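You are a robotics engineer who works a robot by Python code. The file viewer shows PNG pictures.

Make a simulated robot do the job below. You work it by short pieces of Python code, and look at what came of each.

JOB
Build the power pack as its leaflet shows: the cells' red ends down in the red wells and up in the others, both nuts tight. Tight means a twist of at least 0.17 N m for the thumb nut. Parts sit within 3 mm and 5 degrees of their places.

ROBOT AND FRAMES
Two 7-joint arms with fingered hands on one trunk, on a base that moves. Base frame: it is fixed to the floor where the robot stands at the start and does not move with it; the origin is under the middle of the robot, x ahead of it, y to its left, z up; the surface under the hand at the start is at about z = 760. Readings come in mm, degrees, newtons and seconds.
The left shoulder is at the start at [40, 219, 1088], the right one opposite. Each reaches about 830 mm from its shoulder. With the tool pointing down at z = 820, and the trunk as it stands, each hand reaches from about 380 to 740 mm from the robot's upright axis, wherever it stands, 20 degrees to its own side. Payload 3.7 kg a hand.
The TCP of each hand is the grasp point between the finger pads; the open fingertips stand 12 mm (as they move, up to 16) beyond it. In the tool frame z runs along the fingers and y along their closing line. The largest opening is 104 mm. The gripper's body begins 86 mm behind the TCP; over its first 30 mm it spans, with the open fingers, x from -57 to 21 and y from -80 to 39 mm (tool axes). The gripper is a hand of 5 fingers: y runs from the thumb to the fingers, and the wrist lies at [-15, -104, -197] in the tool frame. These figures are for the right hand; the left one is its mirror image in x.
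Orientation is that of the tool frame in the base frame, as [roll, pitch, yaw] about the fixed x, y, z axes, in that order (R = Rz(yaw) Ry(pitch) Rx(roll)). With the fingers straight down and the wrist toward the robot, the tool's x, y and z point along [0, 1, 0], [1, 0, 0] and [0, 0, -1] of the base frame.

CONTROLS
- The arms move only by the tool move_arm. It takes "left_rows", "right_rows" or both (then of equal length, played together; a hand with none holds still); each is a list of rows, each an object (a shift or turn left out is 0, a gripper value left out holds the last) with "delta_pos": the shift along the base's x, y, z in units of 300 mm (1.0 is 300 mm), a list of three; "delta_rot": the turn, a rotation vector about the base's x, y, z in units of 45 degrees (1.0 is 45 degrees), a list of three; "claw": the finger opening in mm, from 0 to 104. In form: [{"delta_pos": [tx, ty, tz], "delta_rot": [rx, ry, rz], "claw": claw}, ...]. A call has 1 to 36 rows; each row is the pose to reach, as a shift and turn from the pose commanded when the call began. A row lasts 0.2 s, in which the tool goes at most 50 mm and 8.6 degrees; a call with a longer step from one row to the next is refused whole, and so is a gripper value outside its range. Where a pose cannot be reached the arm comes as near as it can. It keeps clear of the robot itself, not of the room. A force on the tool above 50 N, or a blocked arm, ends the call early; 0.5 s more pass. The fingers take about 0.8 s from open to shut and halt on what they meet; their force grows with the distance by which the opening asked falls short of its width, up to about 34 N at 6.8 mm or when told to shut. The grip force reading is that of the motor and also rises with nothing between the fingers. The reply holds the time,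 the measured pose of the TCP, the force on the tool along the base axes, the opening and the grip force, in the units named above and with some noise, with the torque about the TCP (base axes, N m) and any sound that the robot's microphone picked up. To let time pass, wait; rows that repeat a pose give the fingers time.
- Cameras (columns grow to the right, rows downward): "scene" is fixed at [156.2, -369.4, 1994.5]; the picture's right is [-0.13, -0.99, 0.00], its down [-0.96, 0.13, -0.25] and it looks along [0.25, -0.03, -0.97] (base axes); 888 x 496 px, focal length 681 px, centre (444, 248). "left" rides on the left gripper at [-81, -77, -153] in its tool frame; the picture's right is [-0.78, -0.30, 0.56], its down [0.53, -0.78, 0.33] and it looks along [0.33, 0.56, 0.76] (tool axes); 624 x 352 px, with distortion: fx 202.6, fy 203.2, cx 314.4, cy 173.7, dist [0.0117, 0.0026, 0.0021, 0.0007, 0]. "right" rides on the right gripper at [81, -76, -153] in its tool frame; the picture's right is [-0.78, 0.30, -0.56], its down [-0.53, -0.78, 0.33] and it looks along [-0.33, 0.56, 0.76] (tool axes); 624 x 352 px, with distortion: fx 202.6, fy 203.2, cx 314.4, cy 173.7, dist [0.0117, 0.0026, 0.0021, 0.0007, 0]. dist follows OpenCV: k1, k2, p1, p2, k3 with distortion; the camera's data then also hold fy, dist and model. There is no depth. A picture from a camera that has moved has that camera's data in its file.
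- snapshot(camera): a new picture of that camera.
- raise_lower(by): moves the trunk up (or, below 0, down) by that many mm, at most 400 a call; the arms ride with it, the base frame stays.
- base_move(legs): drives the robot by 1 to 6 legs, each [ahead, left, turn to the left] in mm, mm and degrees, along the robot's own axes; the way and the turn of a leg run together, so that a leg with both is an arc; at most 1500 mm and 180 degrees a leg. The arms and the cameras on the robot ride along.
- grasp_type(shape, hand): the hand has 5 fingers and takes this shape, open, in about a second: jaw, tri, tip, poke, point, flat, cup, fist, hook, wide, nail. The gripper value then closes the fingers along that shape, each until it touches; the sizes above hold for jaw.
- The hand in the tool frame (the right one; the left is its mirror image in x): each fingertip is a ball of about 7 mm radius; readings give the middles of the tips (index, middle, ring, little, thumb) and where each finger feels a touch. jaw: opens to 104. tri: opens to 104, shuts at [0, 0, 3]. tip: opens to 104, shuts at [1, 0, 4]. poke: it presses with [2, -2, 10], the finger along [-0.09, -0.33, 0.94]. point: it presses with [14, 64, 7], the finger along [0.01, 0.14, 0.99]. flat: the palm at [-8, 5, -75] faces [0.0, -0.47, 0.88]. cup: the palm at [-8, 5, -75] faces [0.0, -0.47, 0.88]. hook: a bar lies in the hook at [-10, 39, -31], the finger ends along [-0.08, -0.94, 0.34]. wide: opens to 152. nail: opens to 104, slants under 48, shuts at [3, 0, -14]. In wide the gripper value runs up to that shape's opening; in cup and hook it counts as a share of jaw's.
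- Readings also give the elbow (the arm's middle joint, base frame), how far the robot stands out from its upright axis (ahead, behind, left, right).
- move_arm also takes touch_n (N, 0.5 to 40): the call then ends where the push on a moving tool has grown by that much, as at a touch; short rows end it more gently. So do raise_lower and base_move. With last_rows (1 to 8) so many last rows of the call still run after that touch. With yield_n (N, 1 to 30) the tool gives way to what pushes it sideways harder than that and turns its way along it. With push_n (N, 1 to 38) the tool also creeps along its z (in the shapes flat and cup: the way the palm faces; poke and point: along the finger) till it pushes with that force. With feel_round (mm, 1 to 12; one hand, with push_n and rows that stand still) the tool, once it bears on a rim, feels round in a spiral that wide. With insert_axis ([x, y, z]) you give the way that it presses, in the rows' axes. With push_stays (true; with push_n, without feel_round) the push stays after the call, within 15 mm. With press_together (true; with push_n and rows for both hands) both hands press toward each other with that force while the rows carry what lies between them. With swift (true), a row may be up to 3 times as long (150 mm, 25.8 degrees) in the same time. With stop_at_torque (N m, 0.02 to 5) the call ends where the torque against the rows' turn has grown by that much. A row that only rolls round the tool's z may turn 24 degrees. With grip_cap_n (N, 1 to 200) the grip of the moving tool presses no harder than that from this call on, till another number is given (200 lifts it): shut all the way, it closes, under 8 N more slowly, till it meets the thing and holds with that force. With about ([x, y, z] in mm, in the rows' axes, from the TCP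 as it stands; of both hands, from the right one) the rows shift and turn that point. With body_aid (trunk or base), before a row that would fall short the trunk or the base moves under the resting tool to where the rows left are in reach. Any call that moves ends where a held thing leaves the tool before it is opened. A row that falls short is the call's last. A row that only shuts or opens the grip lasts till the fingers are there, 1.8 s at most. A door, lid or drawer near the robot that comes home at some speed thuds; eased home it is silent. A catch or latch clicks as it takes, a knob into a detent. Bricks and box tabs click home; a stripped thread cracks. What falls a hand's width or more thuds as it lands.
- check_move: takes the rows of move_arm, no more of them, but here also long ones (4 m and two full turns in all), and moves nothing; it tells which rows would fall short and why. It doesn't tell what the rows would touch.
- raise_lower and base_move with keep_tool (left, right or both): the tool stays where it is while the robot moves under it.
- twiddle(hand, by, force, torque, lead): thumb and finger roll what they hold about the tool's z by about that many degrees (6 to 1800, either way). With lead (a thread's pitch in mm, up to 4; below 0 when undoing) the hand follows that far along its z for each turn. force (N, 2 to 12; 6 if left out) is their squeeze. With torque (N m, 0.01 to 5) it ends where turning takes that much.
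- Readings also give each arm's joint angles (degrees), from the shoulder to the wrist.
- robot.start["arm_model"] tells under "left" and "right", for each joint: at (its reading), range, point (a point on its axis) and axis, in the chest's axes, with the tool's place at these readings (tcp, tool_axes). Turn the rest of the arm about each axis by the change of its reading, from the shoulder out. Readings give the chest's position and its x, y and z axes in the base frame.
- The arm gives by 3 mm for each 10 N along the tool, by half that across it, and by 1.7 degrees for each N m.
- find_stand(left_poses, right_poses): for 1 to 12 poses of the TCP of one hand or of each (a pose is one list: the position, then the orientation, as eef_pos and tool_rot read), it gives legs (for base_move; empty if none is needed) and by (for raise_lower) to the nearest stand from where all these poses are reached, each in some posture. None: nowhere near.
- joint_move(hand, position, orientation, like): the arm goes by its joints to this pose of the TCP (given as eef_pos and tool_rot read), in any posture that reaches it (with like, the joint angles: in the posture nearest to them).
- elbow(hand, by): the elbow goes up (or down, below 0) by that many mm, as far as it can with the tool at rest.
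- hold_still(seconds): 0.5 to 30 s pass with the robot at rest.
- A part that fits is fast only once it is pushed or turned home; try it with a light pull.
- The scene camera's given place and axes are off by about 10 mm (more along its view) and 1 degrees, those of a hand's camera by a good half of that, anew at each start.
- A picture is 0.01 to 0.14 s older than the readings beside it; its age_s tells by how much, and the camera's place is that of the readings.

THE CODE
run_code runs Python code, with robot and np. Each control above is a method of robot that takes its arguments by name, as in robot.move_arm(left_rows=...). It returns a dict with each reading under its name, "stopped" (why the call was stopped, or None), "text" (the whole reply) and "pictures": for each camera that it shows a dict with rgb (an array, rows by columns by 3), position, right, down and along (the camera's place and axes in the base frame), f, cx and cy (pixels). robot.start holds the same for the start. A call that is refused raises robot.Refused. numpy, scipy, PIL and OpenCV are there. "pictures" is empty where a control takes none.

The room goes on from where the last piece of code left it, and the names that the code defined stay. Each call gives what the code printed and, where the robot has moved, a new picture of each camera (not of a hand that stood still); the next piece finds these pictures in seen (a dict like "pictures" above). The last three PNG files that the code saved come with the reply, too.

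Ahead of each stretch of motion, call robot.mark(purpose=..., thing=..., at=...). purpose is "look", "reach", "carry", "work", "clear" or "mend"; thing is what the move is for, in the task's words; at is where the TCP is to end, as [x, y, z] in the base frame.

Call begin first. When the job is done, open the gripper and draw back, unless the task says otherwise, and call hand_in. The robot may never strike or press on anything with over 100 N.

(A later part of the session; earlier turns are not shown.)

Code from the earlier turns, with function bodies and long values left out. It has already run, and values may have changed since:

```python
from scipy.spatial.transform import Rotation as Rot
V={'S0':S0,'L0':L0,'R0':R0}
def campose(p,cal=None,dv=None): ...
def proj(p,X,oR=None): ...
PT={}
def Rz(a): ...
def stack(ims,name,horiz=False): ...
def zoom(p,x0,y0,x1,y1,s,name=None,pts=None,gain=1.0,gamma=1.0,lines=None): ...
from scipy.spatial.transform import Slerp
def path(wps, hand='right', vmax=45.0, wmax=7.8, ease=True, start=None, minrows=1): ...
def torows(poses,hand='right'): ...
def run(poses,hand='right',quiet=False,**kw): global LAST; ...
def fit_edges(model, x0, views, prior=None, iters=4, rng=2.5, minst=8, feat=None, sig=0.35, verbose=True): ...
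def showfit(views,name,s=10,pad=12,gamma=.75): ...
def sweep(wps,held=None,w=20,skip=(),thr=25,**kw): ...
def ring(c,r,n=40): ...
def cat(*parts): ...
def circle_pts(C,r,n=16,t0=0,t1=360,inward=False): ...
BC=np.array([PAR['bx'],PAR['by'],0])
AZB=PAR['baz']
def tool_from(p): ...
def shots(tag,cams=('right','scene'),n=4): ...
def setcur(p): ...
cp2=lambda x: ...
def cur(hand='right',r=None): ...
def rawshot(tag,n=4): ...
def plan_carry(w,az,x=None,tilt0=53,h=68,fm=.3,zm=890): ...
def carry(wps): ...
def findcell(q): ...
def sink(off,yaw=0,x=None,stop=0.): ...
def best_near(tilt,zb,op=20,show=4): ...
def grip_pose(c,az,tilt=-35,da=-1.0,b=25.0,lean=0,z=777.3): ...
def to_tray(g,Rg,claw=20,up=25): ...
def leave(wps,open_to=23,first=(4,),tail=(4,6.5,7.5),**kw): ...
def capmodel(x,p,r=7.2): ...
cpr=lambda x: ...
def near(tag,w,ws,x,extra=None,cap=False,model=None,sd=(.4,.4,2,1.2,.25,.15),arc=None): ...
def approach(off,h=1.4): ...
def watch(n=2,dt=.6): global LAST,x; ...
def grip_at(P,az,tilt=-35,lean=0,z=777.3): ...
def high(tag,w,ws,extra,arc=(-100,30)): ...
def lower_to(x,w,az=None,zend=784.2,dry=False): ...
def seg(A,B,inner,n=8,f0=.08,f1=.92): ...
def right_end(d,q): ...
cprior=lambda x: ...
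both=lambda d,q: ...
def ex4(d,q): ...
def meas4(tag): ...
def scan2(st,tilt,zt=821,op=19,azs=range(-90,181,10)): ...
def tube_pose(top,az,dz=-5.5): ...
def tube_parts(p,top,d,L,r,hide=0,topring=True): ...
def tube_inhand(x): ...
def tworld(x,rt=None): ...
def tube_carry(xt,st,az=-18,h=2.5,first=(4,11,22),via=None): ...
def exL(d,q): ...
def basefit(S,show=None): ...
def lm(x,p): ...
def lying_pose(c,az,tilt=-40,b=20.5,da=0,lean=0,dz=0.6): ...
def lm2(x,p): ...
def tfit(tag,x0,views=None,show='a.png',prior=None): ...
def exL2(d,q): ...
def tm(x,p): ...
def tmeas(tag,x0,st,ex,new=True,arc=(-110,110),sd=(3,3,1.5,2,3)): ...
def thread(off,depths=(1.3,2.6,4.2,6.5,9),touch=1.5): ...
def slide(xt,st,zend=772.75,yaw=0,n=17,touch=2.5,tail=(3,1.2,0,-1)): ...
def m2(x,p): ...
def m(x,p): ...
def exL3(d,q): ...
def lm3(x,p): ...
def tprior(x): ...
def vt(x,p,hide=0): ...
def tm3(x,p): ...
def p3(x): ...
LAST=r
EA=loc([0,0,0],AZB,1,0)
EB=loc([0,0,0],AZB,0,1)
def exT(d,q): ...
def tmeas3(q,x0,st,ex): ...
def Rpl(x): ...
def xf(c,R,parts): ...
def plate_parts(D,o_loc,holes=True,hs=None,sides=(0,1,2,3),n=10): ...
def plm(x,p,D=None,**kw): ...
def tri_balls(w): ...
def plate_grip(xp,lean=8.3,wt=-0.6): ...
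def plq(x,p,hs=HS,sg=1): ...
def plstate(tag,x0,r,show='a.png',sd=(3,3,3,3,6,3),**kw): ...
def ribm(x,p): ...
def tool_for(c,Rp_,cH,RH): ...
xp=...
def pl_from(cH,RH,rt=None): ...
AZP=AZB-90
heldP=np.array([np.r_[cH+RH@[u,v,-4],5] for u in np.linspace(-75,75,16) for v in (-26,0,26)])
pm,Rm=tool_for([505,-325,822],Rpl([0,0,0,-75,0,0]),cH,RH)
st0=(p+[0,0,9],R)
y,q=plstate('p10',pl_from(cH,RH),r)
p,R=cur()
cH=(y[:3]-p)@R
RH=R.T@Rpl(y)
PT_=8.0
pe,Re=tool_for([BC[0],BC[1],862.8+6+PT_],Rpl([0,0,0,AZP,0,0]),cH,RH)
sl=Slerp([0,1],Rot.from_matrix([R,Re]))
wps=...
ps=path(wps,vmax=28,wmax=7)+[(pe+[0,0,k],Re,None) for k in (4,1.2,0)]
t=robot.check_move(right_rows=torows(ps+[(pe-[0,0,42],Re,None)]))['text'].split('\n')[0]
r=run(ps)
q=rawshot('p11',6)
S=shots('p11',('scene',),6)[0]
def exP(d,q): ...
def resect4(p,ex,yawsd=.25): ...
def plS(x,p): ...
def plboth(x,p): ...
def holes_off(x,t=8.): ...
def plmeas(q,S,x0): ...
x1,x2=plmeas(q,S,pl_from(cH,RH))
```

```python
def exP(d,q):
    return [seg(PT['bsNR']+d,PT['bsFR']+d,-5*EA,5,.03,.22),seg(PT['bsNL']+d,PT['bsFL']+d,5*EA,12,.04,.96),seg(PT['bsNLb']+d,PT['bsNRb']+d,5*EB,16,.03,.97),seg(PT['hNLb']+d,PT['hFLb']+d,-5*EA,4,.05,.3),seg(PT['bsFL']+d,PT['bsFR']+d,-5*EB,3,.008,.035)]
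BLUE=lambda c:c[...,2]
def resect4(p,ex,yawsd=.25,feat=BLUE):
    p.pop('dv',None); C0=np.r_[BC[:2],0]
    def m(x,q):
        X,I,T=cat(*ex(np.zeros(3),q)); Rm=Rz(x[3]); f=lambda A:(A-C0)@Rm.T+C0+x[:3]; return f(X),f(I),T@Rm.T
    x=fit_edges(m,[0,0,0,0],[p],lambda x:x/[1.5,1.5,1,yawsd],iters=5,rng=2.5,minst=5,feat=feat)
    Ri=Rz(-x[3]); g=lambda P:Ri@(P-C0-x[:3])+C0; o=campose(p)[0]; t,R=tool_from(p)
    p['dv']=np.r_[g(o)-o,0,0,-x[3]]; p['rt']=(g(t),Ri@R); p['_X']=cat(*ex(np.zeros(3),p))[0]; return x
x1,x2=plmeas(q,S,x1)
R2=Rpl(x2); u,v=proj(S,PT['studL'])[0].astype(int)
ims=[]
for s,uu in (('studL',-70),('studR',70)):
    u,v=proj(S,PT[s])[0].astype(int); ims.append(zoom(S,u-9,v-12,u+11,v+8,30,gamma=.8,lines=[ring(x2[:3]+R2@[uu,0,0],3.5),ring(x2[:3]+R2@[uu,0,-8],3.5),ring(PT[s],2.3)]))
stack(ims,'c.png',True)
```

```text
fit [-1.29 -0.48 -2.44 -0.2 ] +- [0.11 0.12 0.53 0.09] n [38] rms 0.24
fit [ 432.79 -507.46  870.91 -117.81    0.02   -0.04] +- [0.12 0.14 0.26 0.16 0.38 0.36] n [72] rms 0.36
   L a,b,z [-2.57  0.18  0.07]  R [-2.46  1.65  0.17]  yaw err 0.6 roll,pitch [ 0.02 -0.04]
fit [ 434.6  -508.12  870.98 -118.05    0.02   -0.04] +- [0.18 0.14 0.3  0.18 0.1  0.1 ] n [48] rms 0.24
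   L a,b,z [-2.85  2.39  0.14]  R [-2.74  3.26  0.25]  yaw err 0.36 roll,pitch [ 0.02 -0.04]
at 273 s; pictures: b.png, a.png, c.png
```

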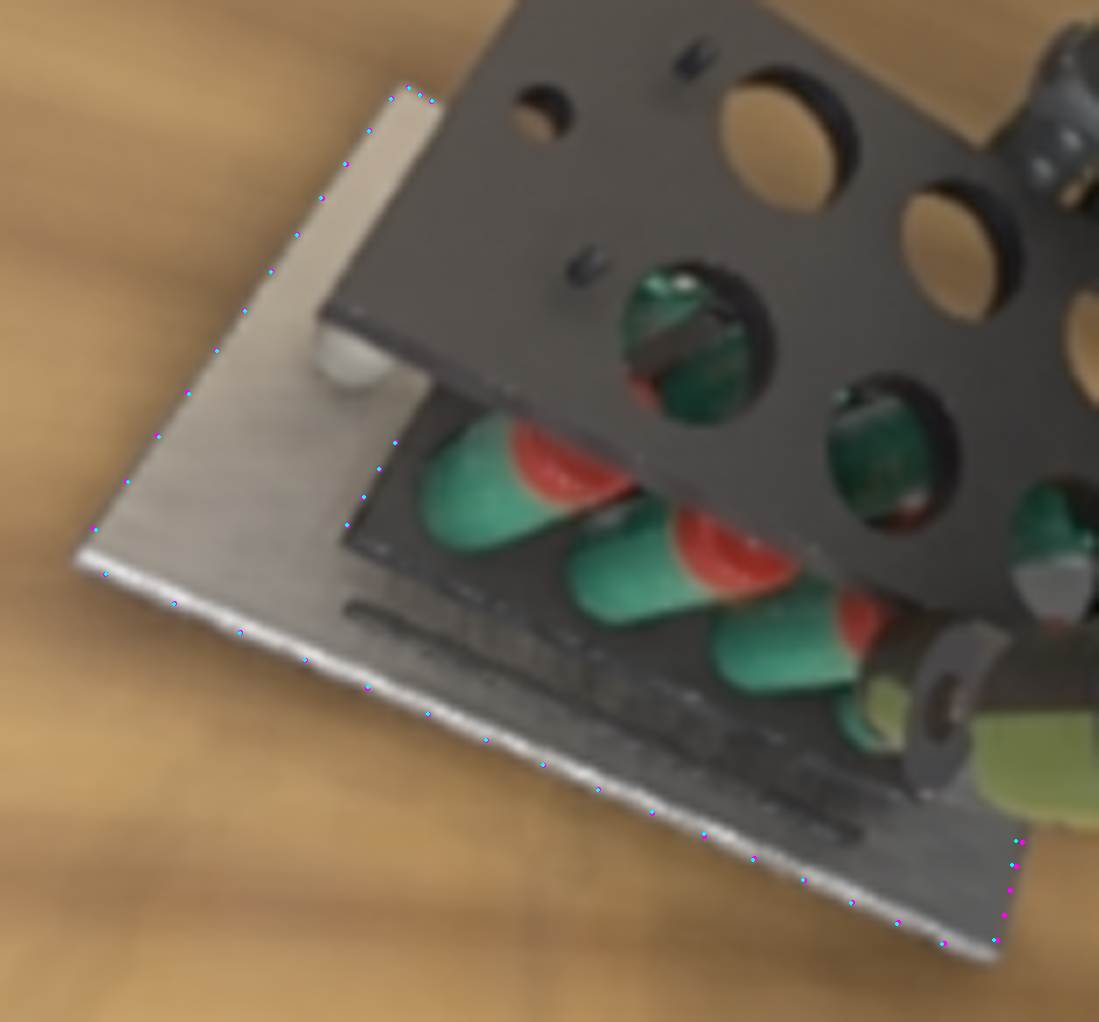

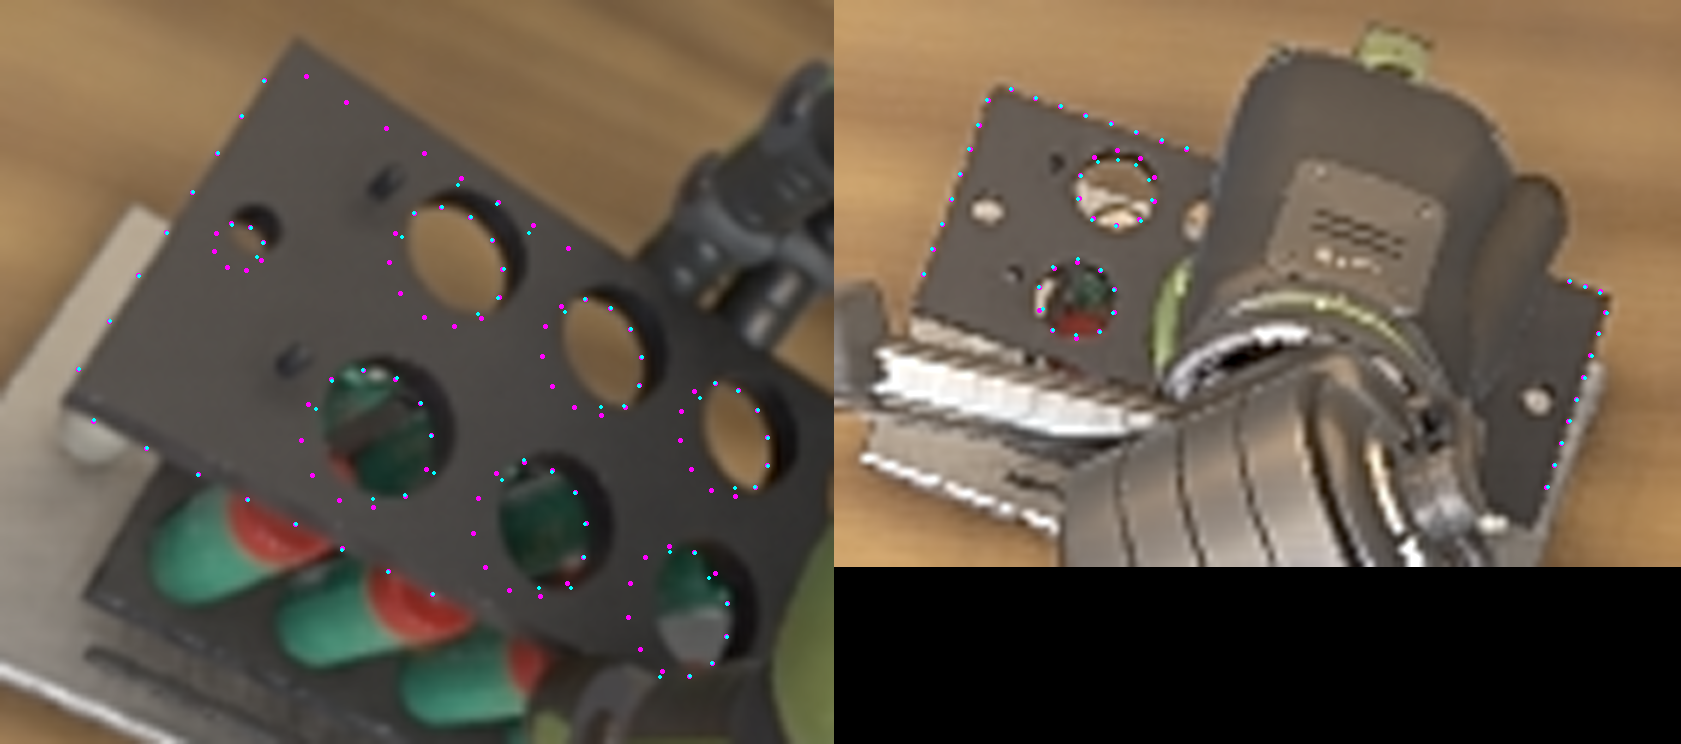

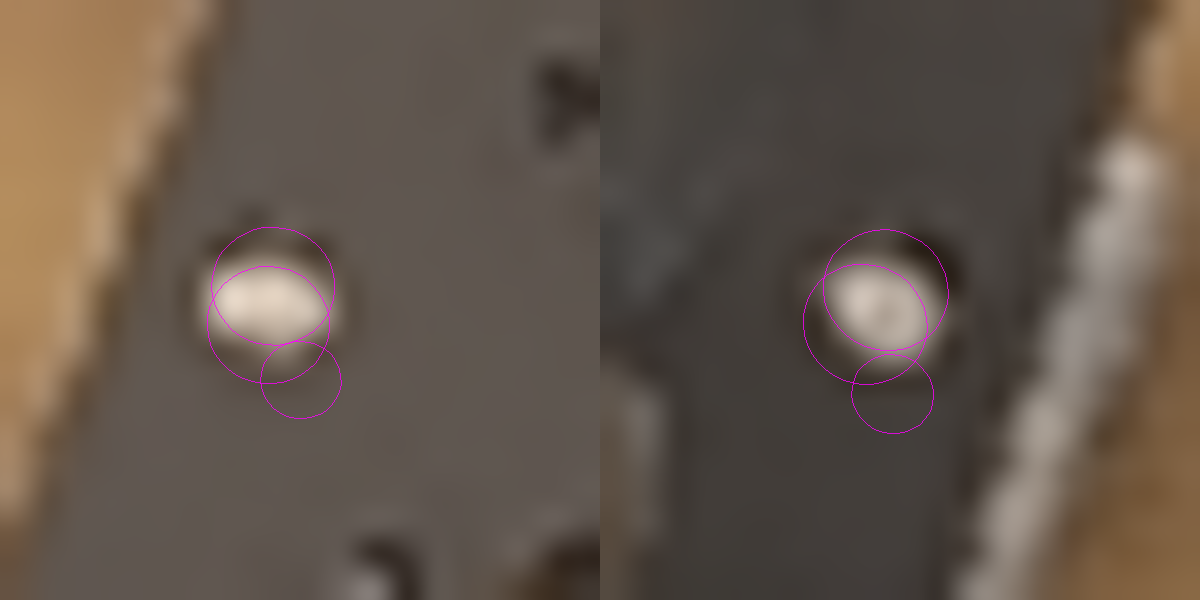

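```python
def plmeas(q,S,cH,RH,show=True):
    resect4(q,exP); 
    if show: showfit([q],'b.png')
    setcur(q); x0=pl_from(cH,RH,q['rt'])
    sd=np.array([2,2,2,2,2,2]); x1=fit_edges(plq,x0,[q],lambda x:(x-x0)/sd,iters=5,rng=2,minst=4); holes_off(x1)
    x2=fit_edges(plS,x1,[S],lambda x:(x-x1)/[3,3,.3,2,.1,.1],iters=5,rng=2,minst=4); holes_off(x2); showfit([q,S],'a.png')
    return x1,x2
x1,x2=plmeas(q,S,cH,RH)
print('raw TCP',LAST['right_eef_pos'],'resected',q['rt'][0])
```

```text
fit [-1.29 -0.48 -2.44 -0.2 ] +- [0.11 0.12 0.53 0.09] n [38] rms 0.24
fit [ 432.78 -507.18  878.5  -117.77   -0.22   -0.04] +- [0.09 0.12 0.2  0.13 0.27 0.25] n [103] rms 0.24
   L a,b,z [-2.81 -0.03  7.67]  R [-2.7   1.53  7.76]  yaw err 0.64 roll,pitch [-0.22 -0.04]
fit [ 432.65 -507.11  878.41 -118.05   -0.23   -0.04] +- [0.18 0.14 0.3  0.17 0.1  0.1 ] n [48] rms 0.24
   L a,b,z [-2.81  0.16  7.57]  R [-2.7   1.03  7.66]  yaw err 0.36 roll,pitch [-0.23 -0.04]
raw TCP [431.5, -509.0, 874.8] resected [ 433.54 -507.41  877.23]
at 273 s; pictures: b.png, a.png
```

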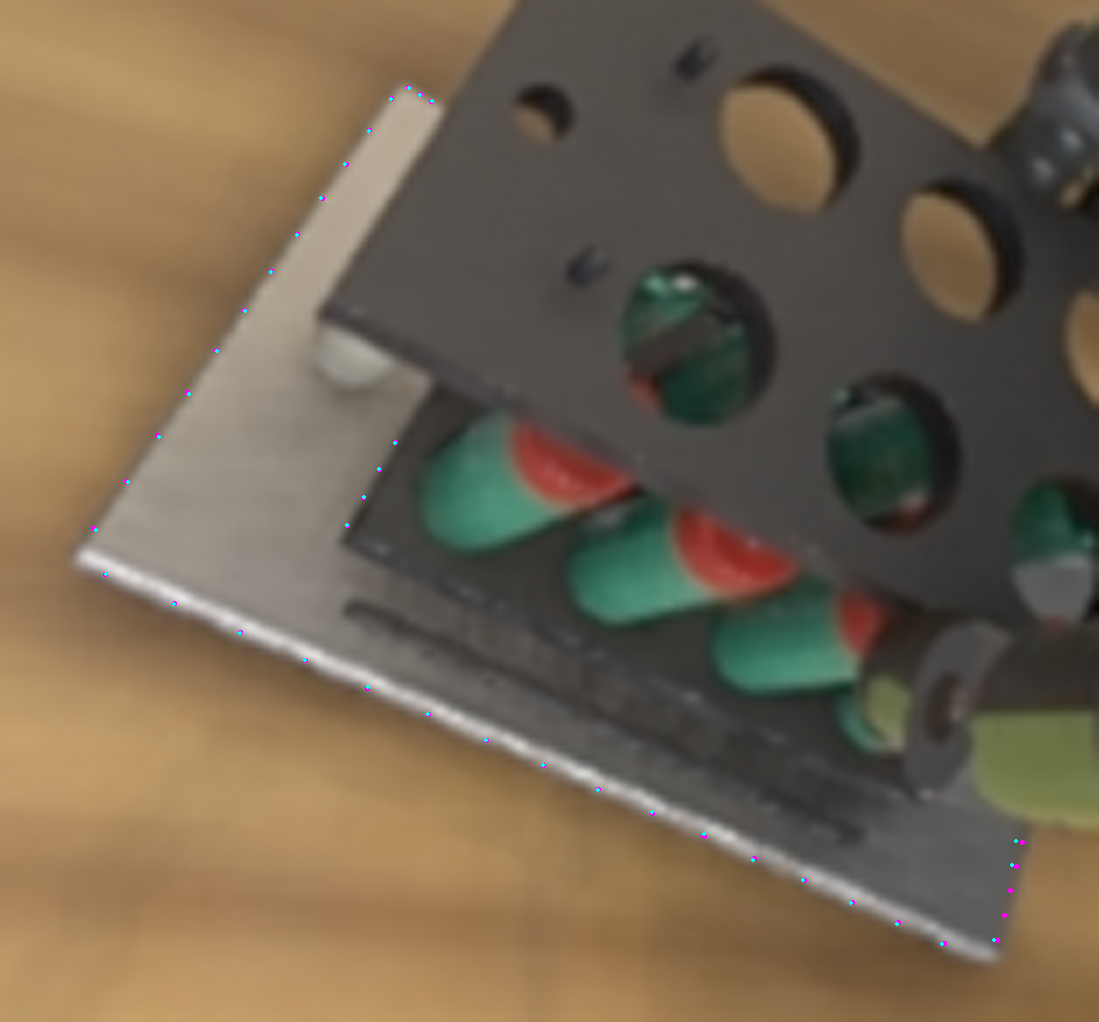

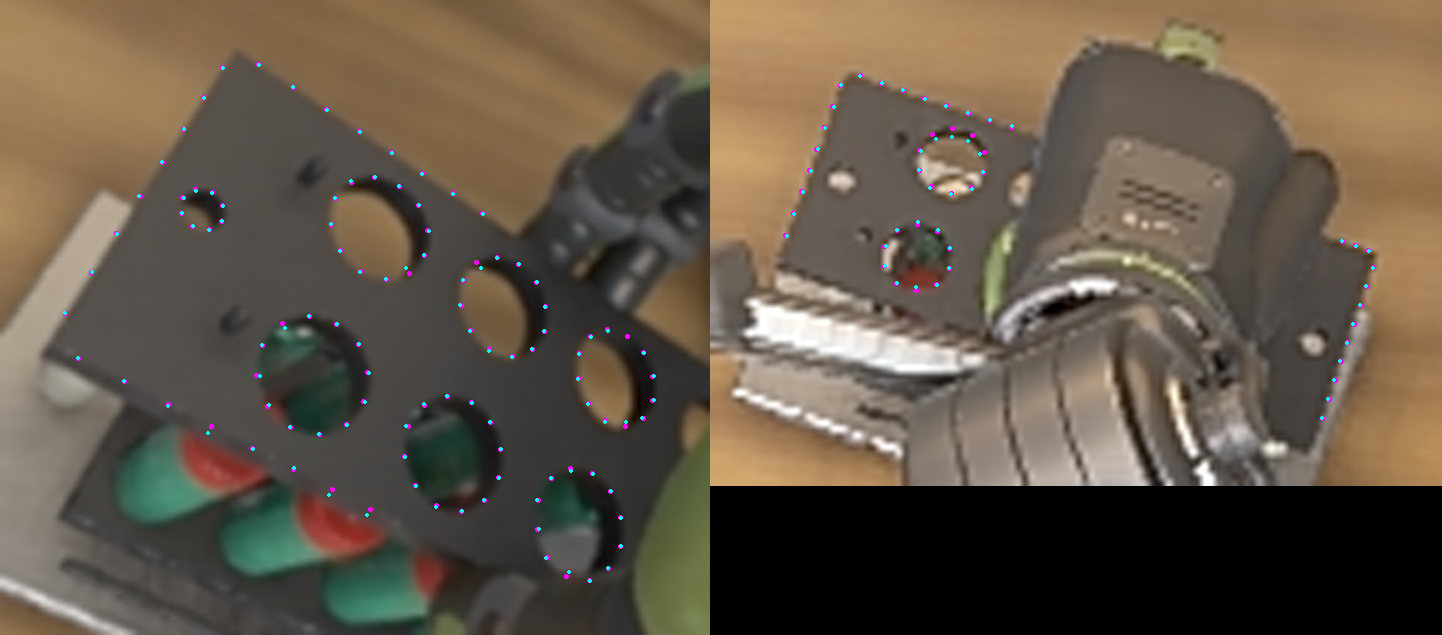

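```python
def plmove(x,dzs,fs,cH,RH,level=True,zoff=0,**kw):
    # bring the plate from pose x to the place over the studs, sinking by dzs
    p,R=cur(); Rp=Rpl(x); Rw=Rpl([0,0,0,AZP,0,0]); dR=Rw@Rp.T if level else Rz(AZP-x[3]); sl=Slerp([0,1],Rot.from_matrix([np.eye(3),dR])); C=(PT['studL']+PT['studR'])/2; ps=[]
    for dz,f in zip(dzs,fs):
        Q=sl(f).as_matrix(); c=np.r_[x[:2]+(C[:2]-x[:2])*f,x[2]-dz]; ps.append((c+Q@(p-x[:3]),Q@R,None))
    return run(ps,**kw)
xm=(x1+x2)/2; xm[3]=(x1[3]+2*x2[3])/3; p,R=cur(); cH=(x1[:3]-p)@R; RH=R.T@Rpl(x1)
r=plmove(xm,(1.5,4,5),(1,1,1),cH,RH)
q=rawshot('p12',6); S=shots('p12',('scene',),6)[0]; x1,x2=plmeas(q,S,cH,RH)
```

```text
t 274.0 stopped: None | pos [429.8, -510.6, 871.1] rot [178.6, -0.3, 61.7] F [0.3, 0.1, 0.3] T [0.01, 0.01, 0.0] w 55.1 gf 7.9
  q [120.8, 92.7, -107.6, 109.5, 65.9, -75.3, 46.2] tips [7.6, 34.4, 4.7] [0.5, -35.8, 2.5] chest [1.4, -2.2, 1004.0]
  >> right_touch: [[8.1, 29.0, 4.4], [-8.0, 28.8, 3.5], -, -, [-0.2, -30.8, 3.2]]
  >> right joints allow a turn about the tool's z of: [150.0, -160.0]
fit [-1.77 -2.01 -1.66 -0.16] +- [0.11 0.12 0.43 0.09] n [38] rms 0.24
fit [ 431.   -509.18  873.11 -118.24    0.28    0.09] +- [0.1  0.12 0.2  0.13 0.26 0.25] n [103] rms 0.23
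   L a,b,z [-0.22 -0.01  2.42]  R [-0.11  0.4   2.21]  yaw err 0.17 roll,pitch [0.28 0.09]
fit [ 431.06 -509.03  872.99 -118.54    0.27    0.09] +- [0.18 0.16 0.3  0.18 0.1  0.1 ] n [48] rms 0.29
   L a,b,z [-0.39  0.35  2.31]  R [-0.27  0.02  2.09]  yaw err -0.14 roll,pitch [0.27 0.09]
at 274 s; pictures: scene, right, b.png, a.png
```

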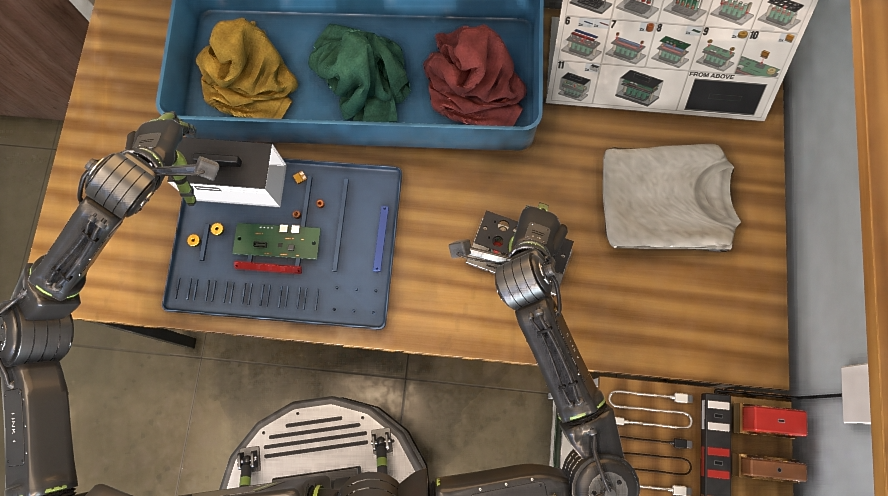

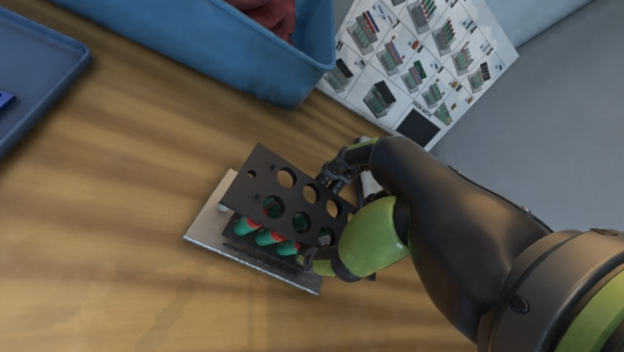

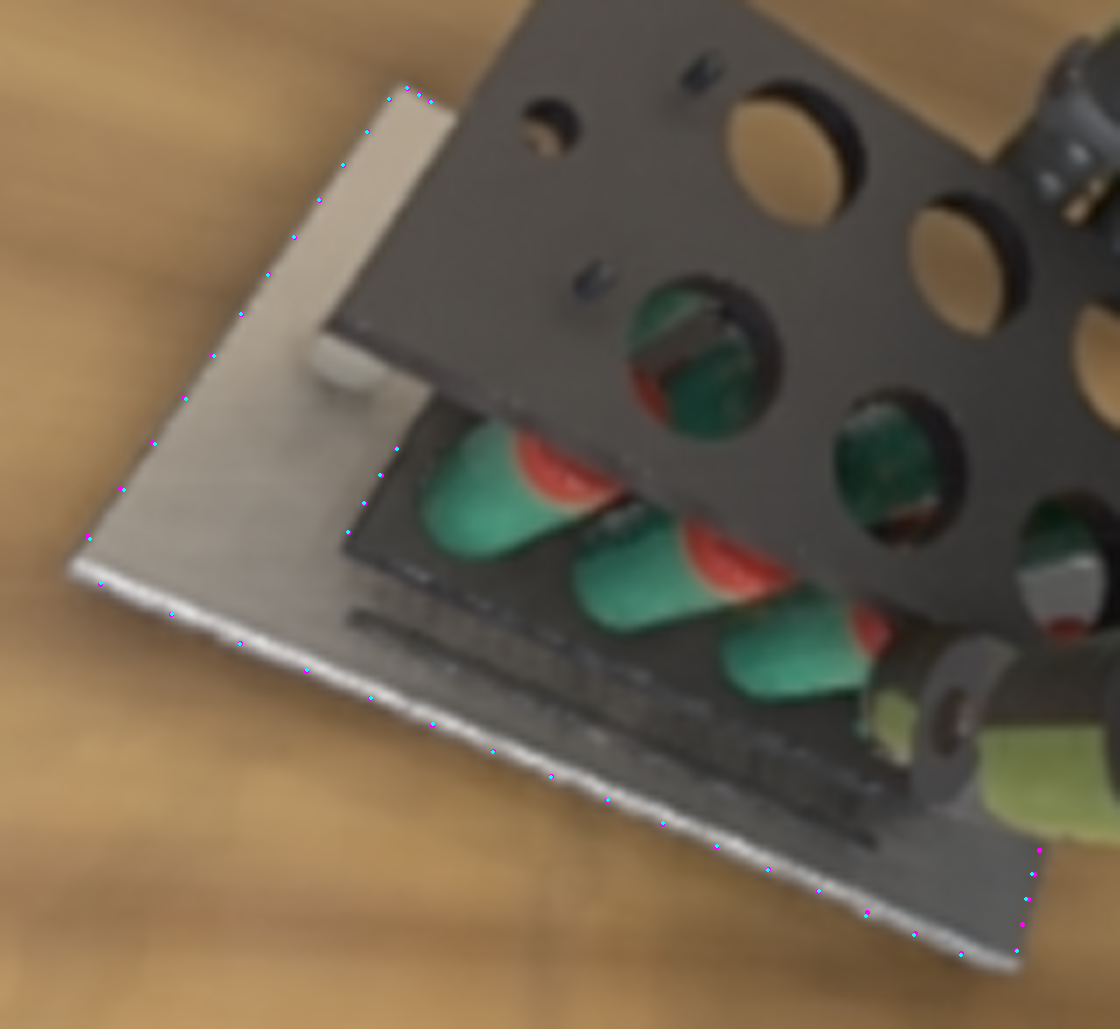

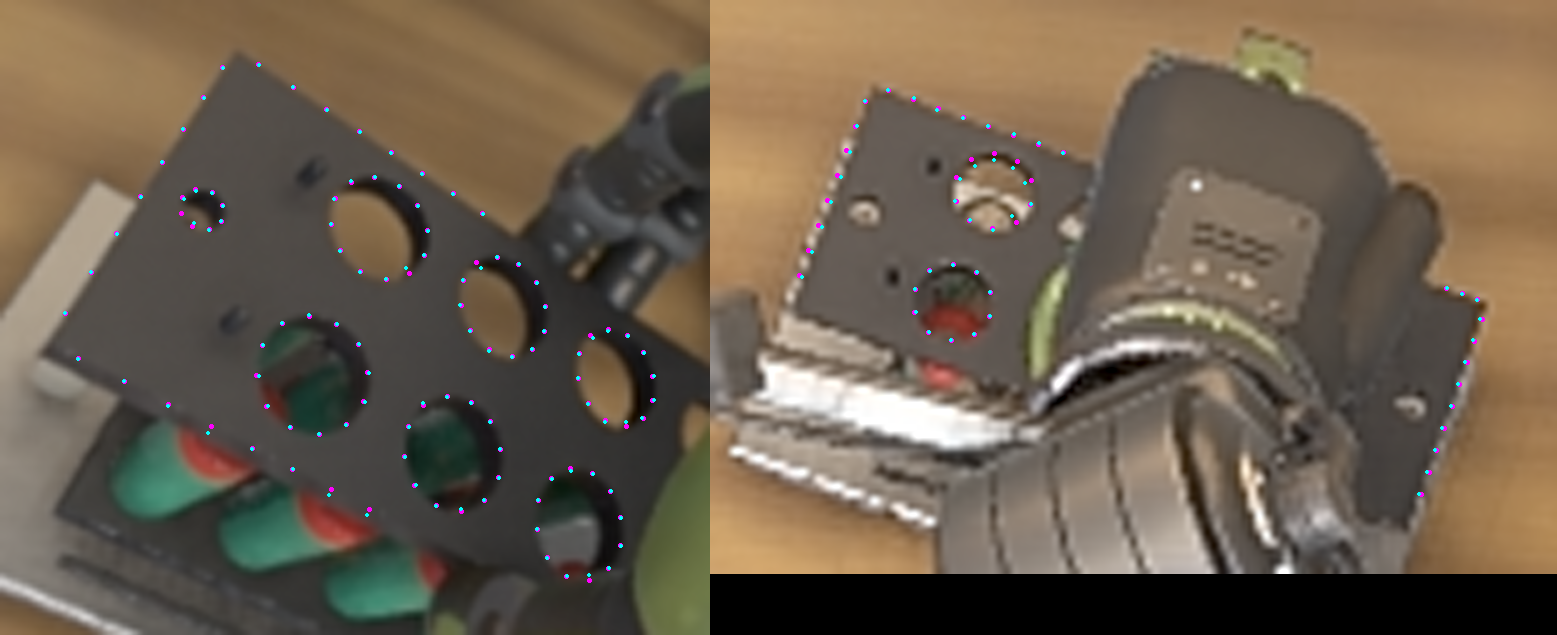

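```python
xm=(x1+x2)/2; p,R=cur(); cH=(x1[:3]-p)@R; RH=R.T@Rpl(x1)
r=plmove(xm,(.4,1.5,2.7,4,5.5,7.5,10),(1,)*7,cH,RH,level=False,touch_n=2)
q=rawshot('p13',6); S=shots('p13',('scene',),6)[0]; x1,x2=plmeas(q,S,cH,RH,show=False)
```

```text
t 275.7 stopped: None | pos [429.7, -511.3, 860.2] rot [178.6, -0.3, 61.7] F [-0.4, 0.6, -0.9] T [-0.05, 0.02, -0.01] w 54.8 gf 8.5
  q [119.7, 93.1, -108.3, 109.8, 65.0, -73.8, 46.9] tips [7.6, 34.4, 4.7] [0.5, -35.8, 2.5] chest [1.3, -2.2, 1004.0]
  >> right_touch: [[7.3, 29.1, 3.7], [-9.2, 29.6, 4.6], -, -, [-0.3, -31.0, 3.2]]
  >> right joints allow a turn about the tool's z of: [150.0, -160.0]
fit [-1.47 -0.92 -1.78 -0.1 ] +- [0.12 0.11 0.56 0.09] n [36] rms 0.21
fit [ 431.07 -509.47  862.71 -118.25    0.38    0.18] +- [0.1  0.13 0.21 0.14 0.29 0.26] n [102] rms 0.32
   L a,b,z [-0.02  0.21 -7.85]  R [ 0.1   0.61 -8.31]  yaw err 0.16 roll,pitch [0.38 0.18]
fit [ 431.08 -509.37  862.6  -118.62    0.38    0.19] +- [0.19 0.15 0.3  0.18 0.1  0.1 ] n [48] rms 0.24
   L a,b,z [-0.11  0.63 -7.96]  R [ 0.01  0.11 -8.42]  yaw err -0.21 roll,pitch [0.38 0.19]
at 276 s; pictures: scene, right, a.png
```

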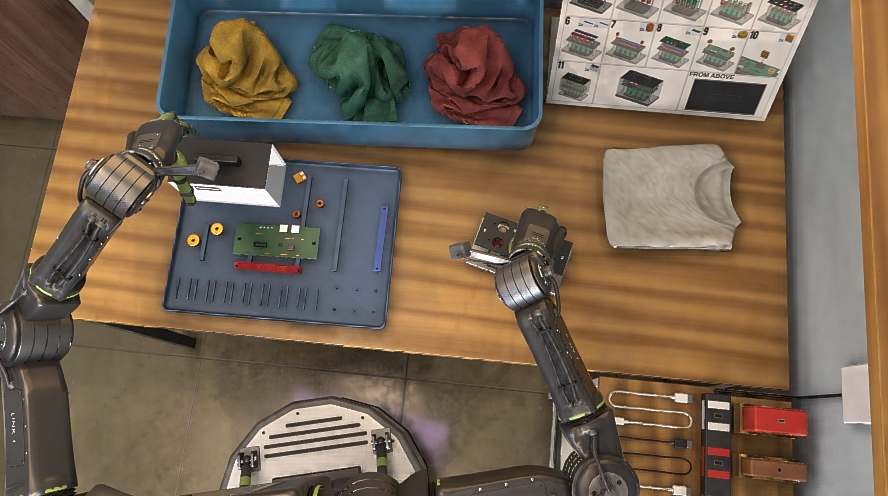

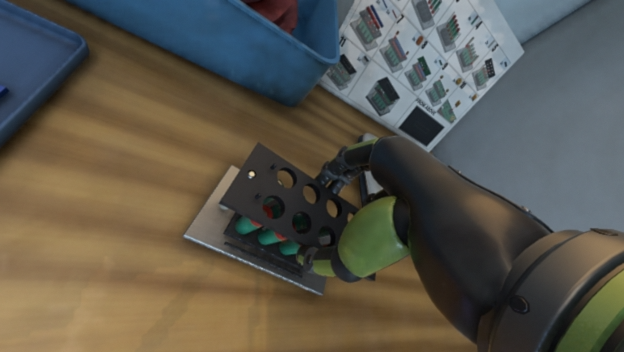

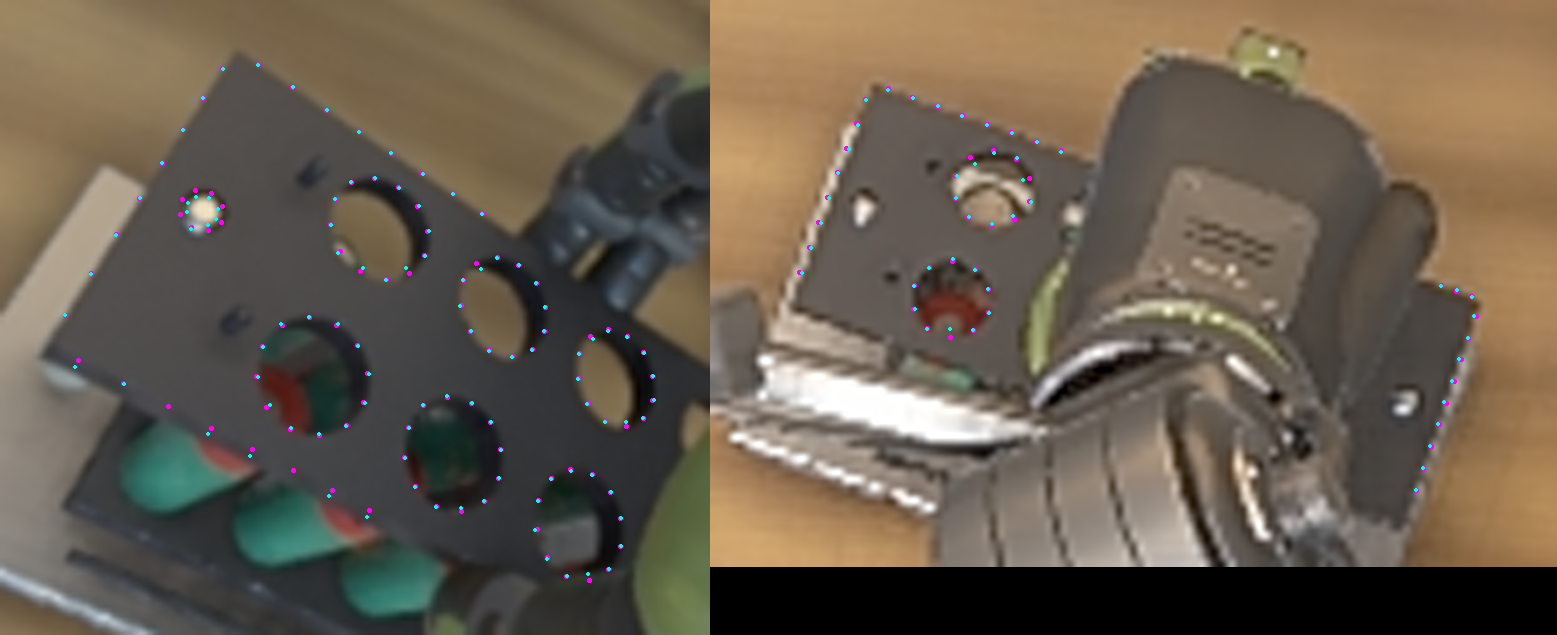

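```python
xm=(x1+x2)/2
r=plmove(xm,(3,7,11,14,16,17.5,19,20.5,22,23.5,25,26,27,27.7),(.6,)+(1,)*13,cH,RH,level=True,touch_n=4); print(r['right_fingertips'])
q=rawshot('p14',6); S=shots('p14',('scene',),6)[0]; x1,x2=plmeas(q,S,cH,RH,show=False)
```

```text
t 279.0 stopped: stopped in row 14 (right hand): the force on the tool changed by as much as was asked; the commanded pose now lies on the row's line, as far along as the tool got | pos [428.7, -509.8, 834.7] rot [179.1, -0.2, 61.6] F [-0.9, -0.4, 0.9] T [-0.01, 0.01, 0.01] w 54.7 gf 8.6
  q [116.7, 93.6, -109.8, 110.3, 63.2, -70.4, 48.6] tips [8.4, 33.8, 3.8] [-0.5, -37.1, 3.7] chest [1.1, -2.0, 1004.0]
  >> right_touch: [[8.9, 28.4, 4.3], [-9.1, 28.7, 3.9], -, -, [0.2, -31.4, 3.1]]
  >> right joints allow a turn about the tool's z of: [150.0, -180.0]
  >> stopped in row 14 (right hand): the force on the tool changed by as much as was asked; the commanded pose now lies on the row's line, as far along as the tool got
[[8.4, 33.8, 3.8], [-8.8, 33.7, 3.6], [-26.1, -4.4, -64.9], [-36.9, -5.8, -70.6], [-0.5, -37.1, 3.7]]
fit [-0.74 -1.47 -2.62 -0.19] +- [0.11 0.11 0.43 0.09] n [36] rms 0.27
fit [ 429.63 -508.86  838.31 -118.31    0.14    0.33] +- [0.13 0.15 0.26 0.19 0.36 0.31] n [99] rms 0.46
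   L a,b,z [  0.11  -1.3  -32.08]  R [  0.23  -1.05 -32.88]  yaw err 0.1 roll,pitch [0.14 0.33]
fit [ 429.74 -508.99  838.24 -118.33    0.13    0.33] +- [0.2  0.16 0.3  0.19 0.1  0.1 ] n [48] rms 0.32
   L a,b,z [  0.17  -1.12 -32.14]  R [  0.29  -0.93 -32.96]  yaw err 0.08 roll,pitch [0.13 0.33]
at 279 s; pictures: scene, right, a.png
```

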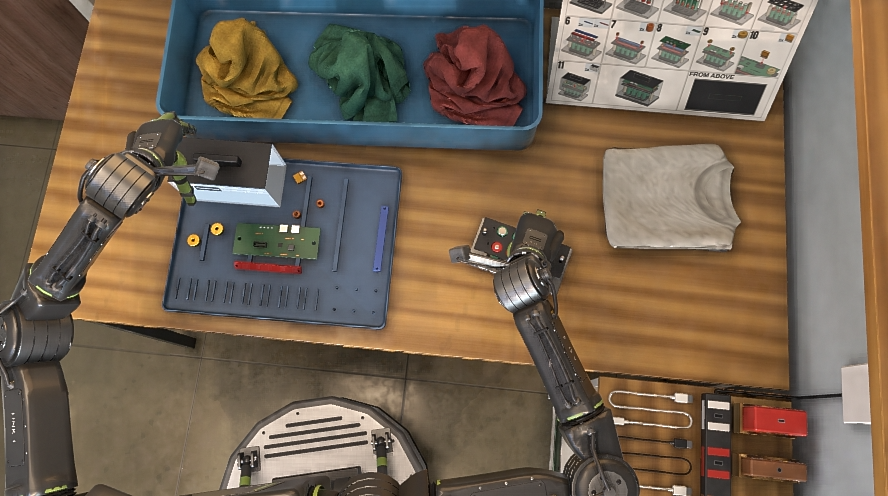

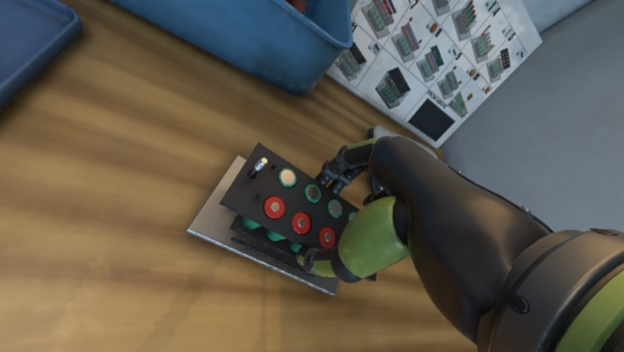

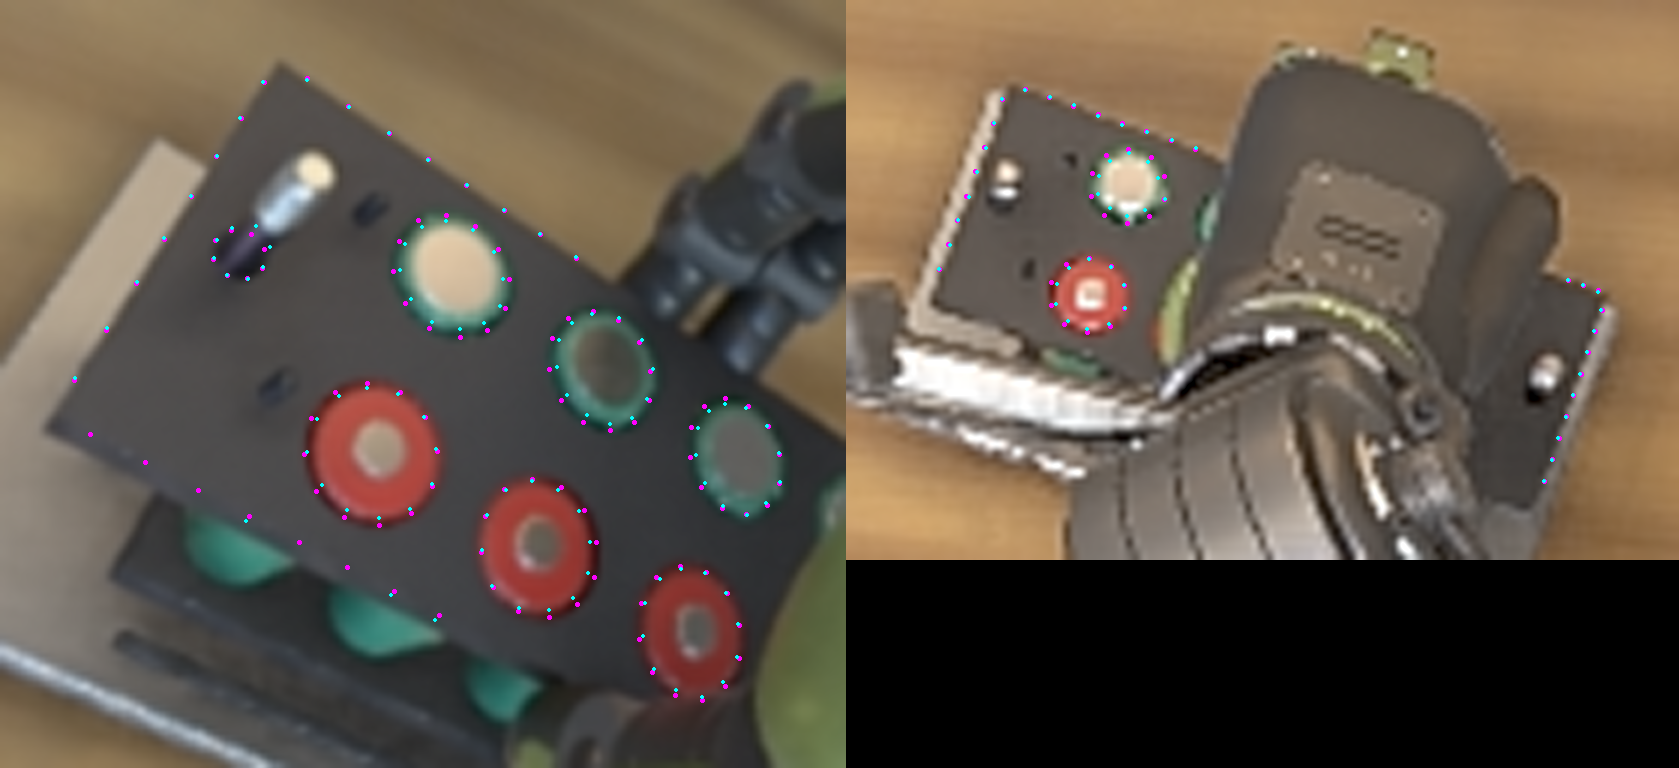

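```python
BD=dict(L=126.,W=14.,h=58.,r=2.5,t=2.)
def bar_parts(D,n=14):
    L,W=D['L']/2,D['W']/2; A=lambda u,v:np.array([u,v,0.])
    return [circle_pts(A(-D['h'],0),D['r'],8),circle_pts(A(D['h'],0),D['r'],8),seg(A(-L,W),A(L,W),A(0,-3),n,.03,.97),seg(A(-L,-W),A(L,-W),A(0,3),n,.03,.97),seg(A(-L,-W),A(-L,W),A(3,0),3,.2,.8),seg(A(L,-W),A(L,W),A(-3,0),3,.2,.8)]
def barm(x,p,D=None): return xf(np.array(x[:3]),Rpl(x),bar_parts(D or BD))
def fitbar(x0,k,free=True,sd=(3,3,1,2,5,1)):
    x0=np.array(x0,float)
    if not free: return fit_edges(barm,x0,[V[k]],lambda x:(x-x0)/np.array(sd),iters=7,rng=3.5,minst=5,verbose=False)
    y0=np.r_[x0,126,14,58,2.5]
    return fit_edges(lambda x,p:barm(x,p,dict(L=x[6],W=x[7],h=x[8],r=x[9])),y0,[V[k]],lambda x:(x-y0)/np.r_[sd,3,2,3,1],iters=7,rng=3.5,minst=5,verbose=False)
b0=np.r_[(PT['bluF']+PT['bluN'])[:2]/2,768.5,-13.2,0,0]
for k in ('Rp1','Rp2','Rp7','Rf3','Rg7','Sp0'): print('blue',k,np.round(fitbar(b0,k,sd=(3,3,3,2,6,1)),2))
showfit([V['Rp1']],'a.png')
a=zoom(V['Rp1'],228,68,292,135,12,gamma=.7); b=zoom(V['Rp10'],0,0,90,95,9,gamma=.7); stack([a,b],'b.png',True)
a=zoom(V['Lg1'],410,280,550,330,10,gamma=.7); b=zoom(V['Rf4'],300,135,370,165,20,gamma=.7); c=zoom(V['Rp1'],145,235,325,330,7,gamma=.7); stack([a,b,c],'c.png',False)
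```

```text
blue Rp1 [ 501.76 -261.1   768.14  -13.66   -0.84   -0.05  125.2    13.37   58.2     2.33]
blue Rp2 [ 501.33 -260.48  768.29  -13.54    0.57    0.07  125.51   13.42   58.33    2.33]
blue Rp7 [ 500.7  -261.29  768.01  -13.53    1.88    0.08  125.51   13.39   58.34    2.34]
blue Rf3 [ 499.45 -262.69  767.97  -13.62    0.12    0.1   126.14   13.35   58.45    2.31]
blue Rg7 [ 500.71 -262.07  767.99  -13.47    0.5     0.13  125.64   13.42   58.3     2.25]
blue Sp0 [ 501.05 -261.11  768.44  -13.63   -0.44    0.03  125.51   12.86   58.16    2.04]
at 279 s; pictures: a.png, b.png, c.png
```

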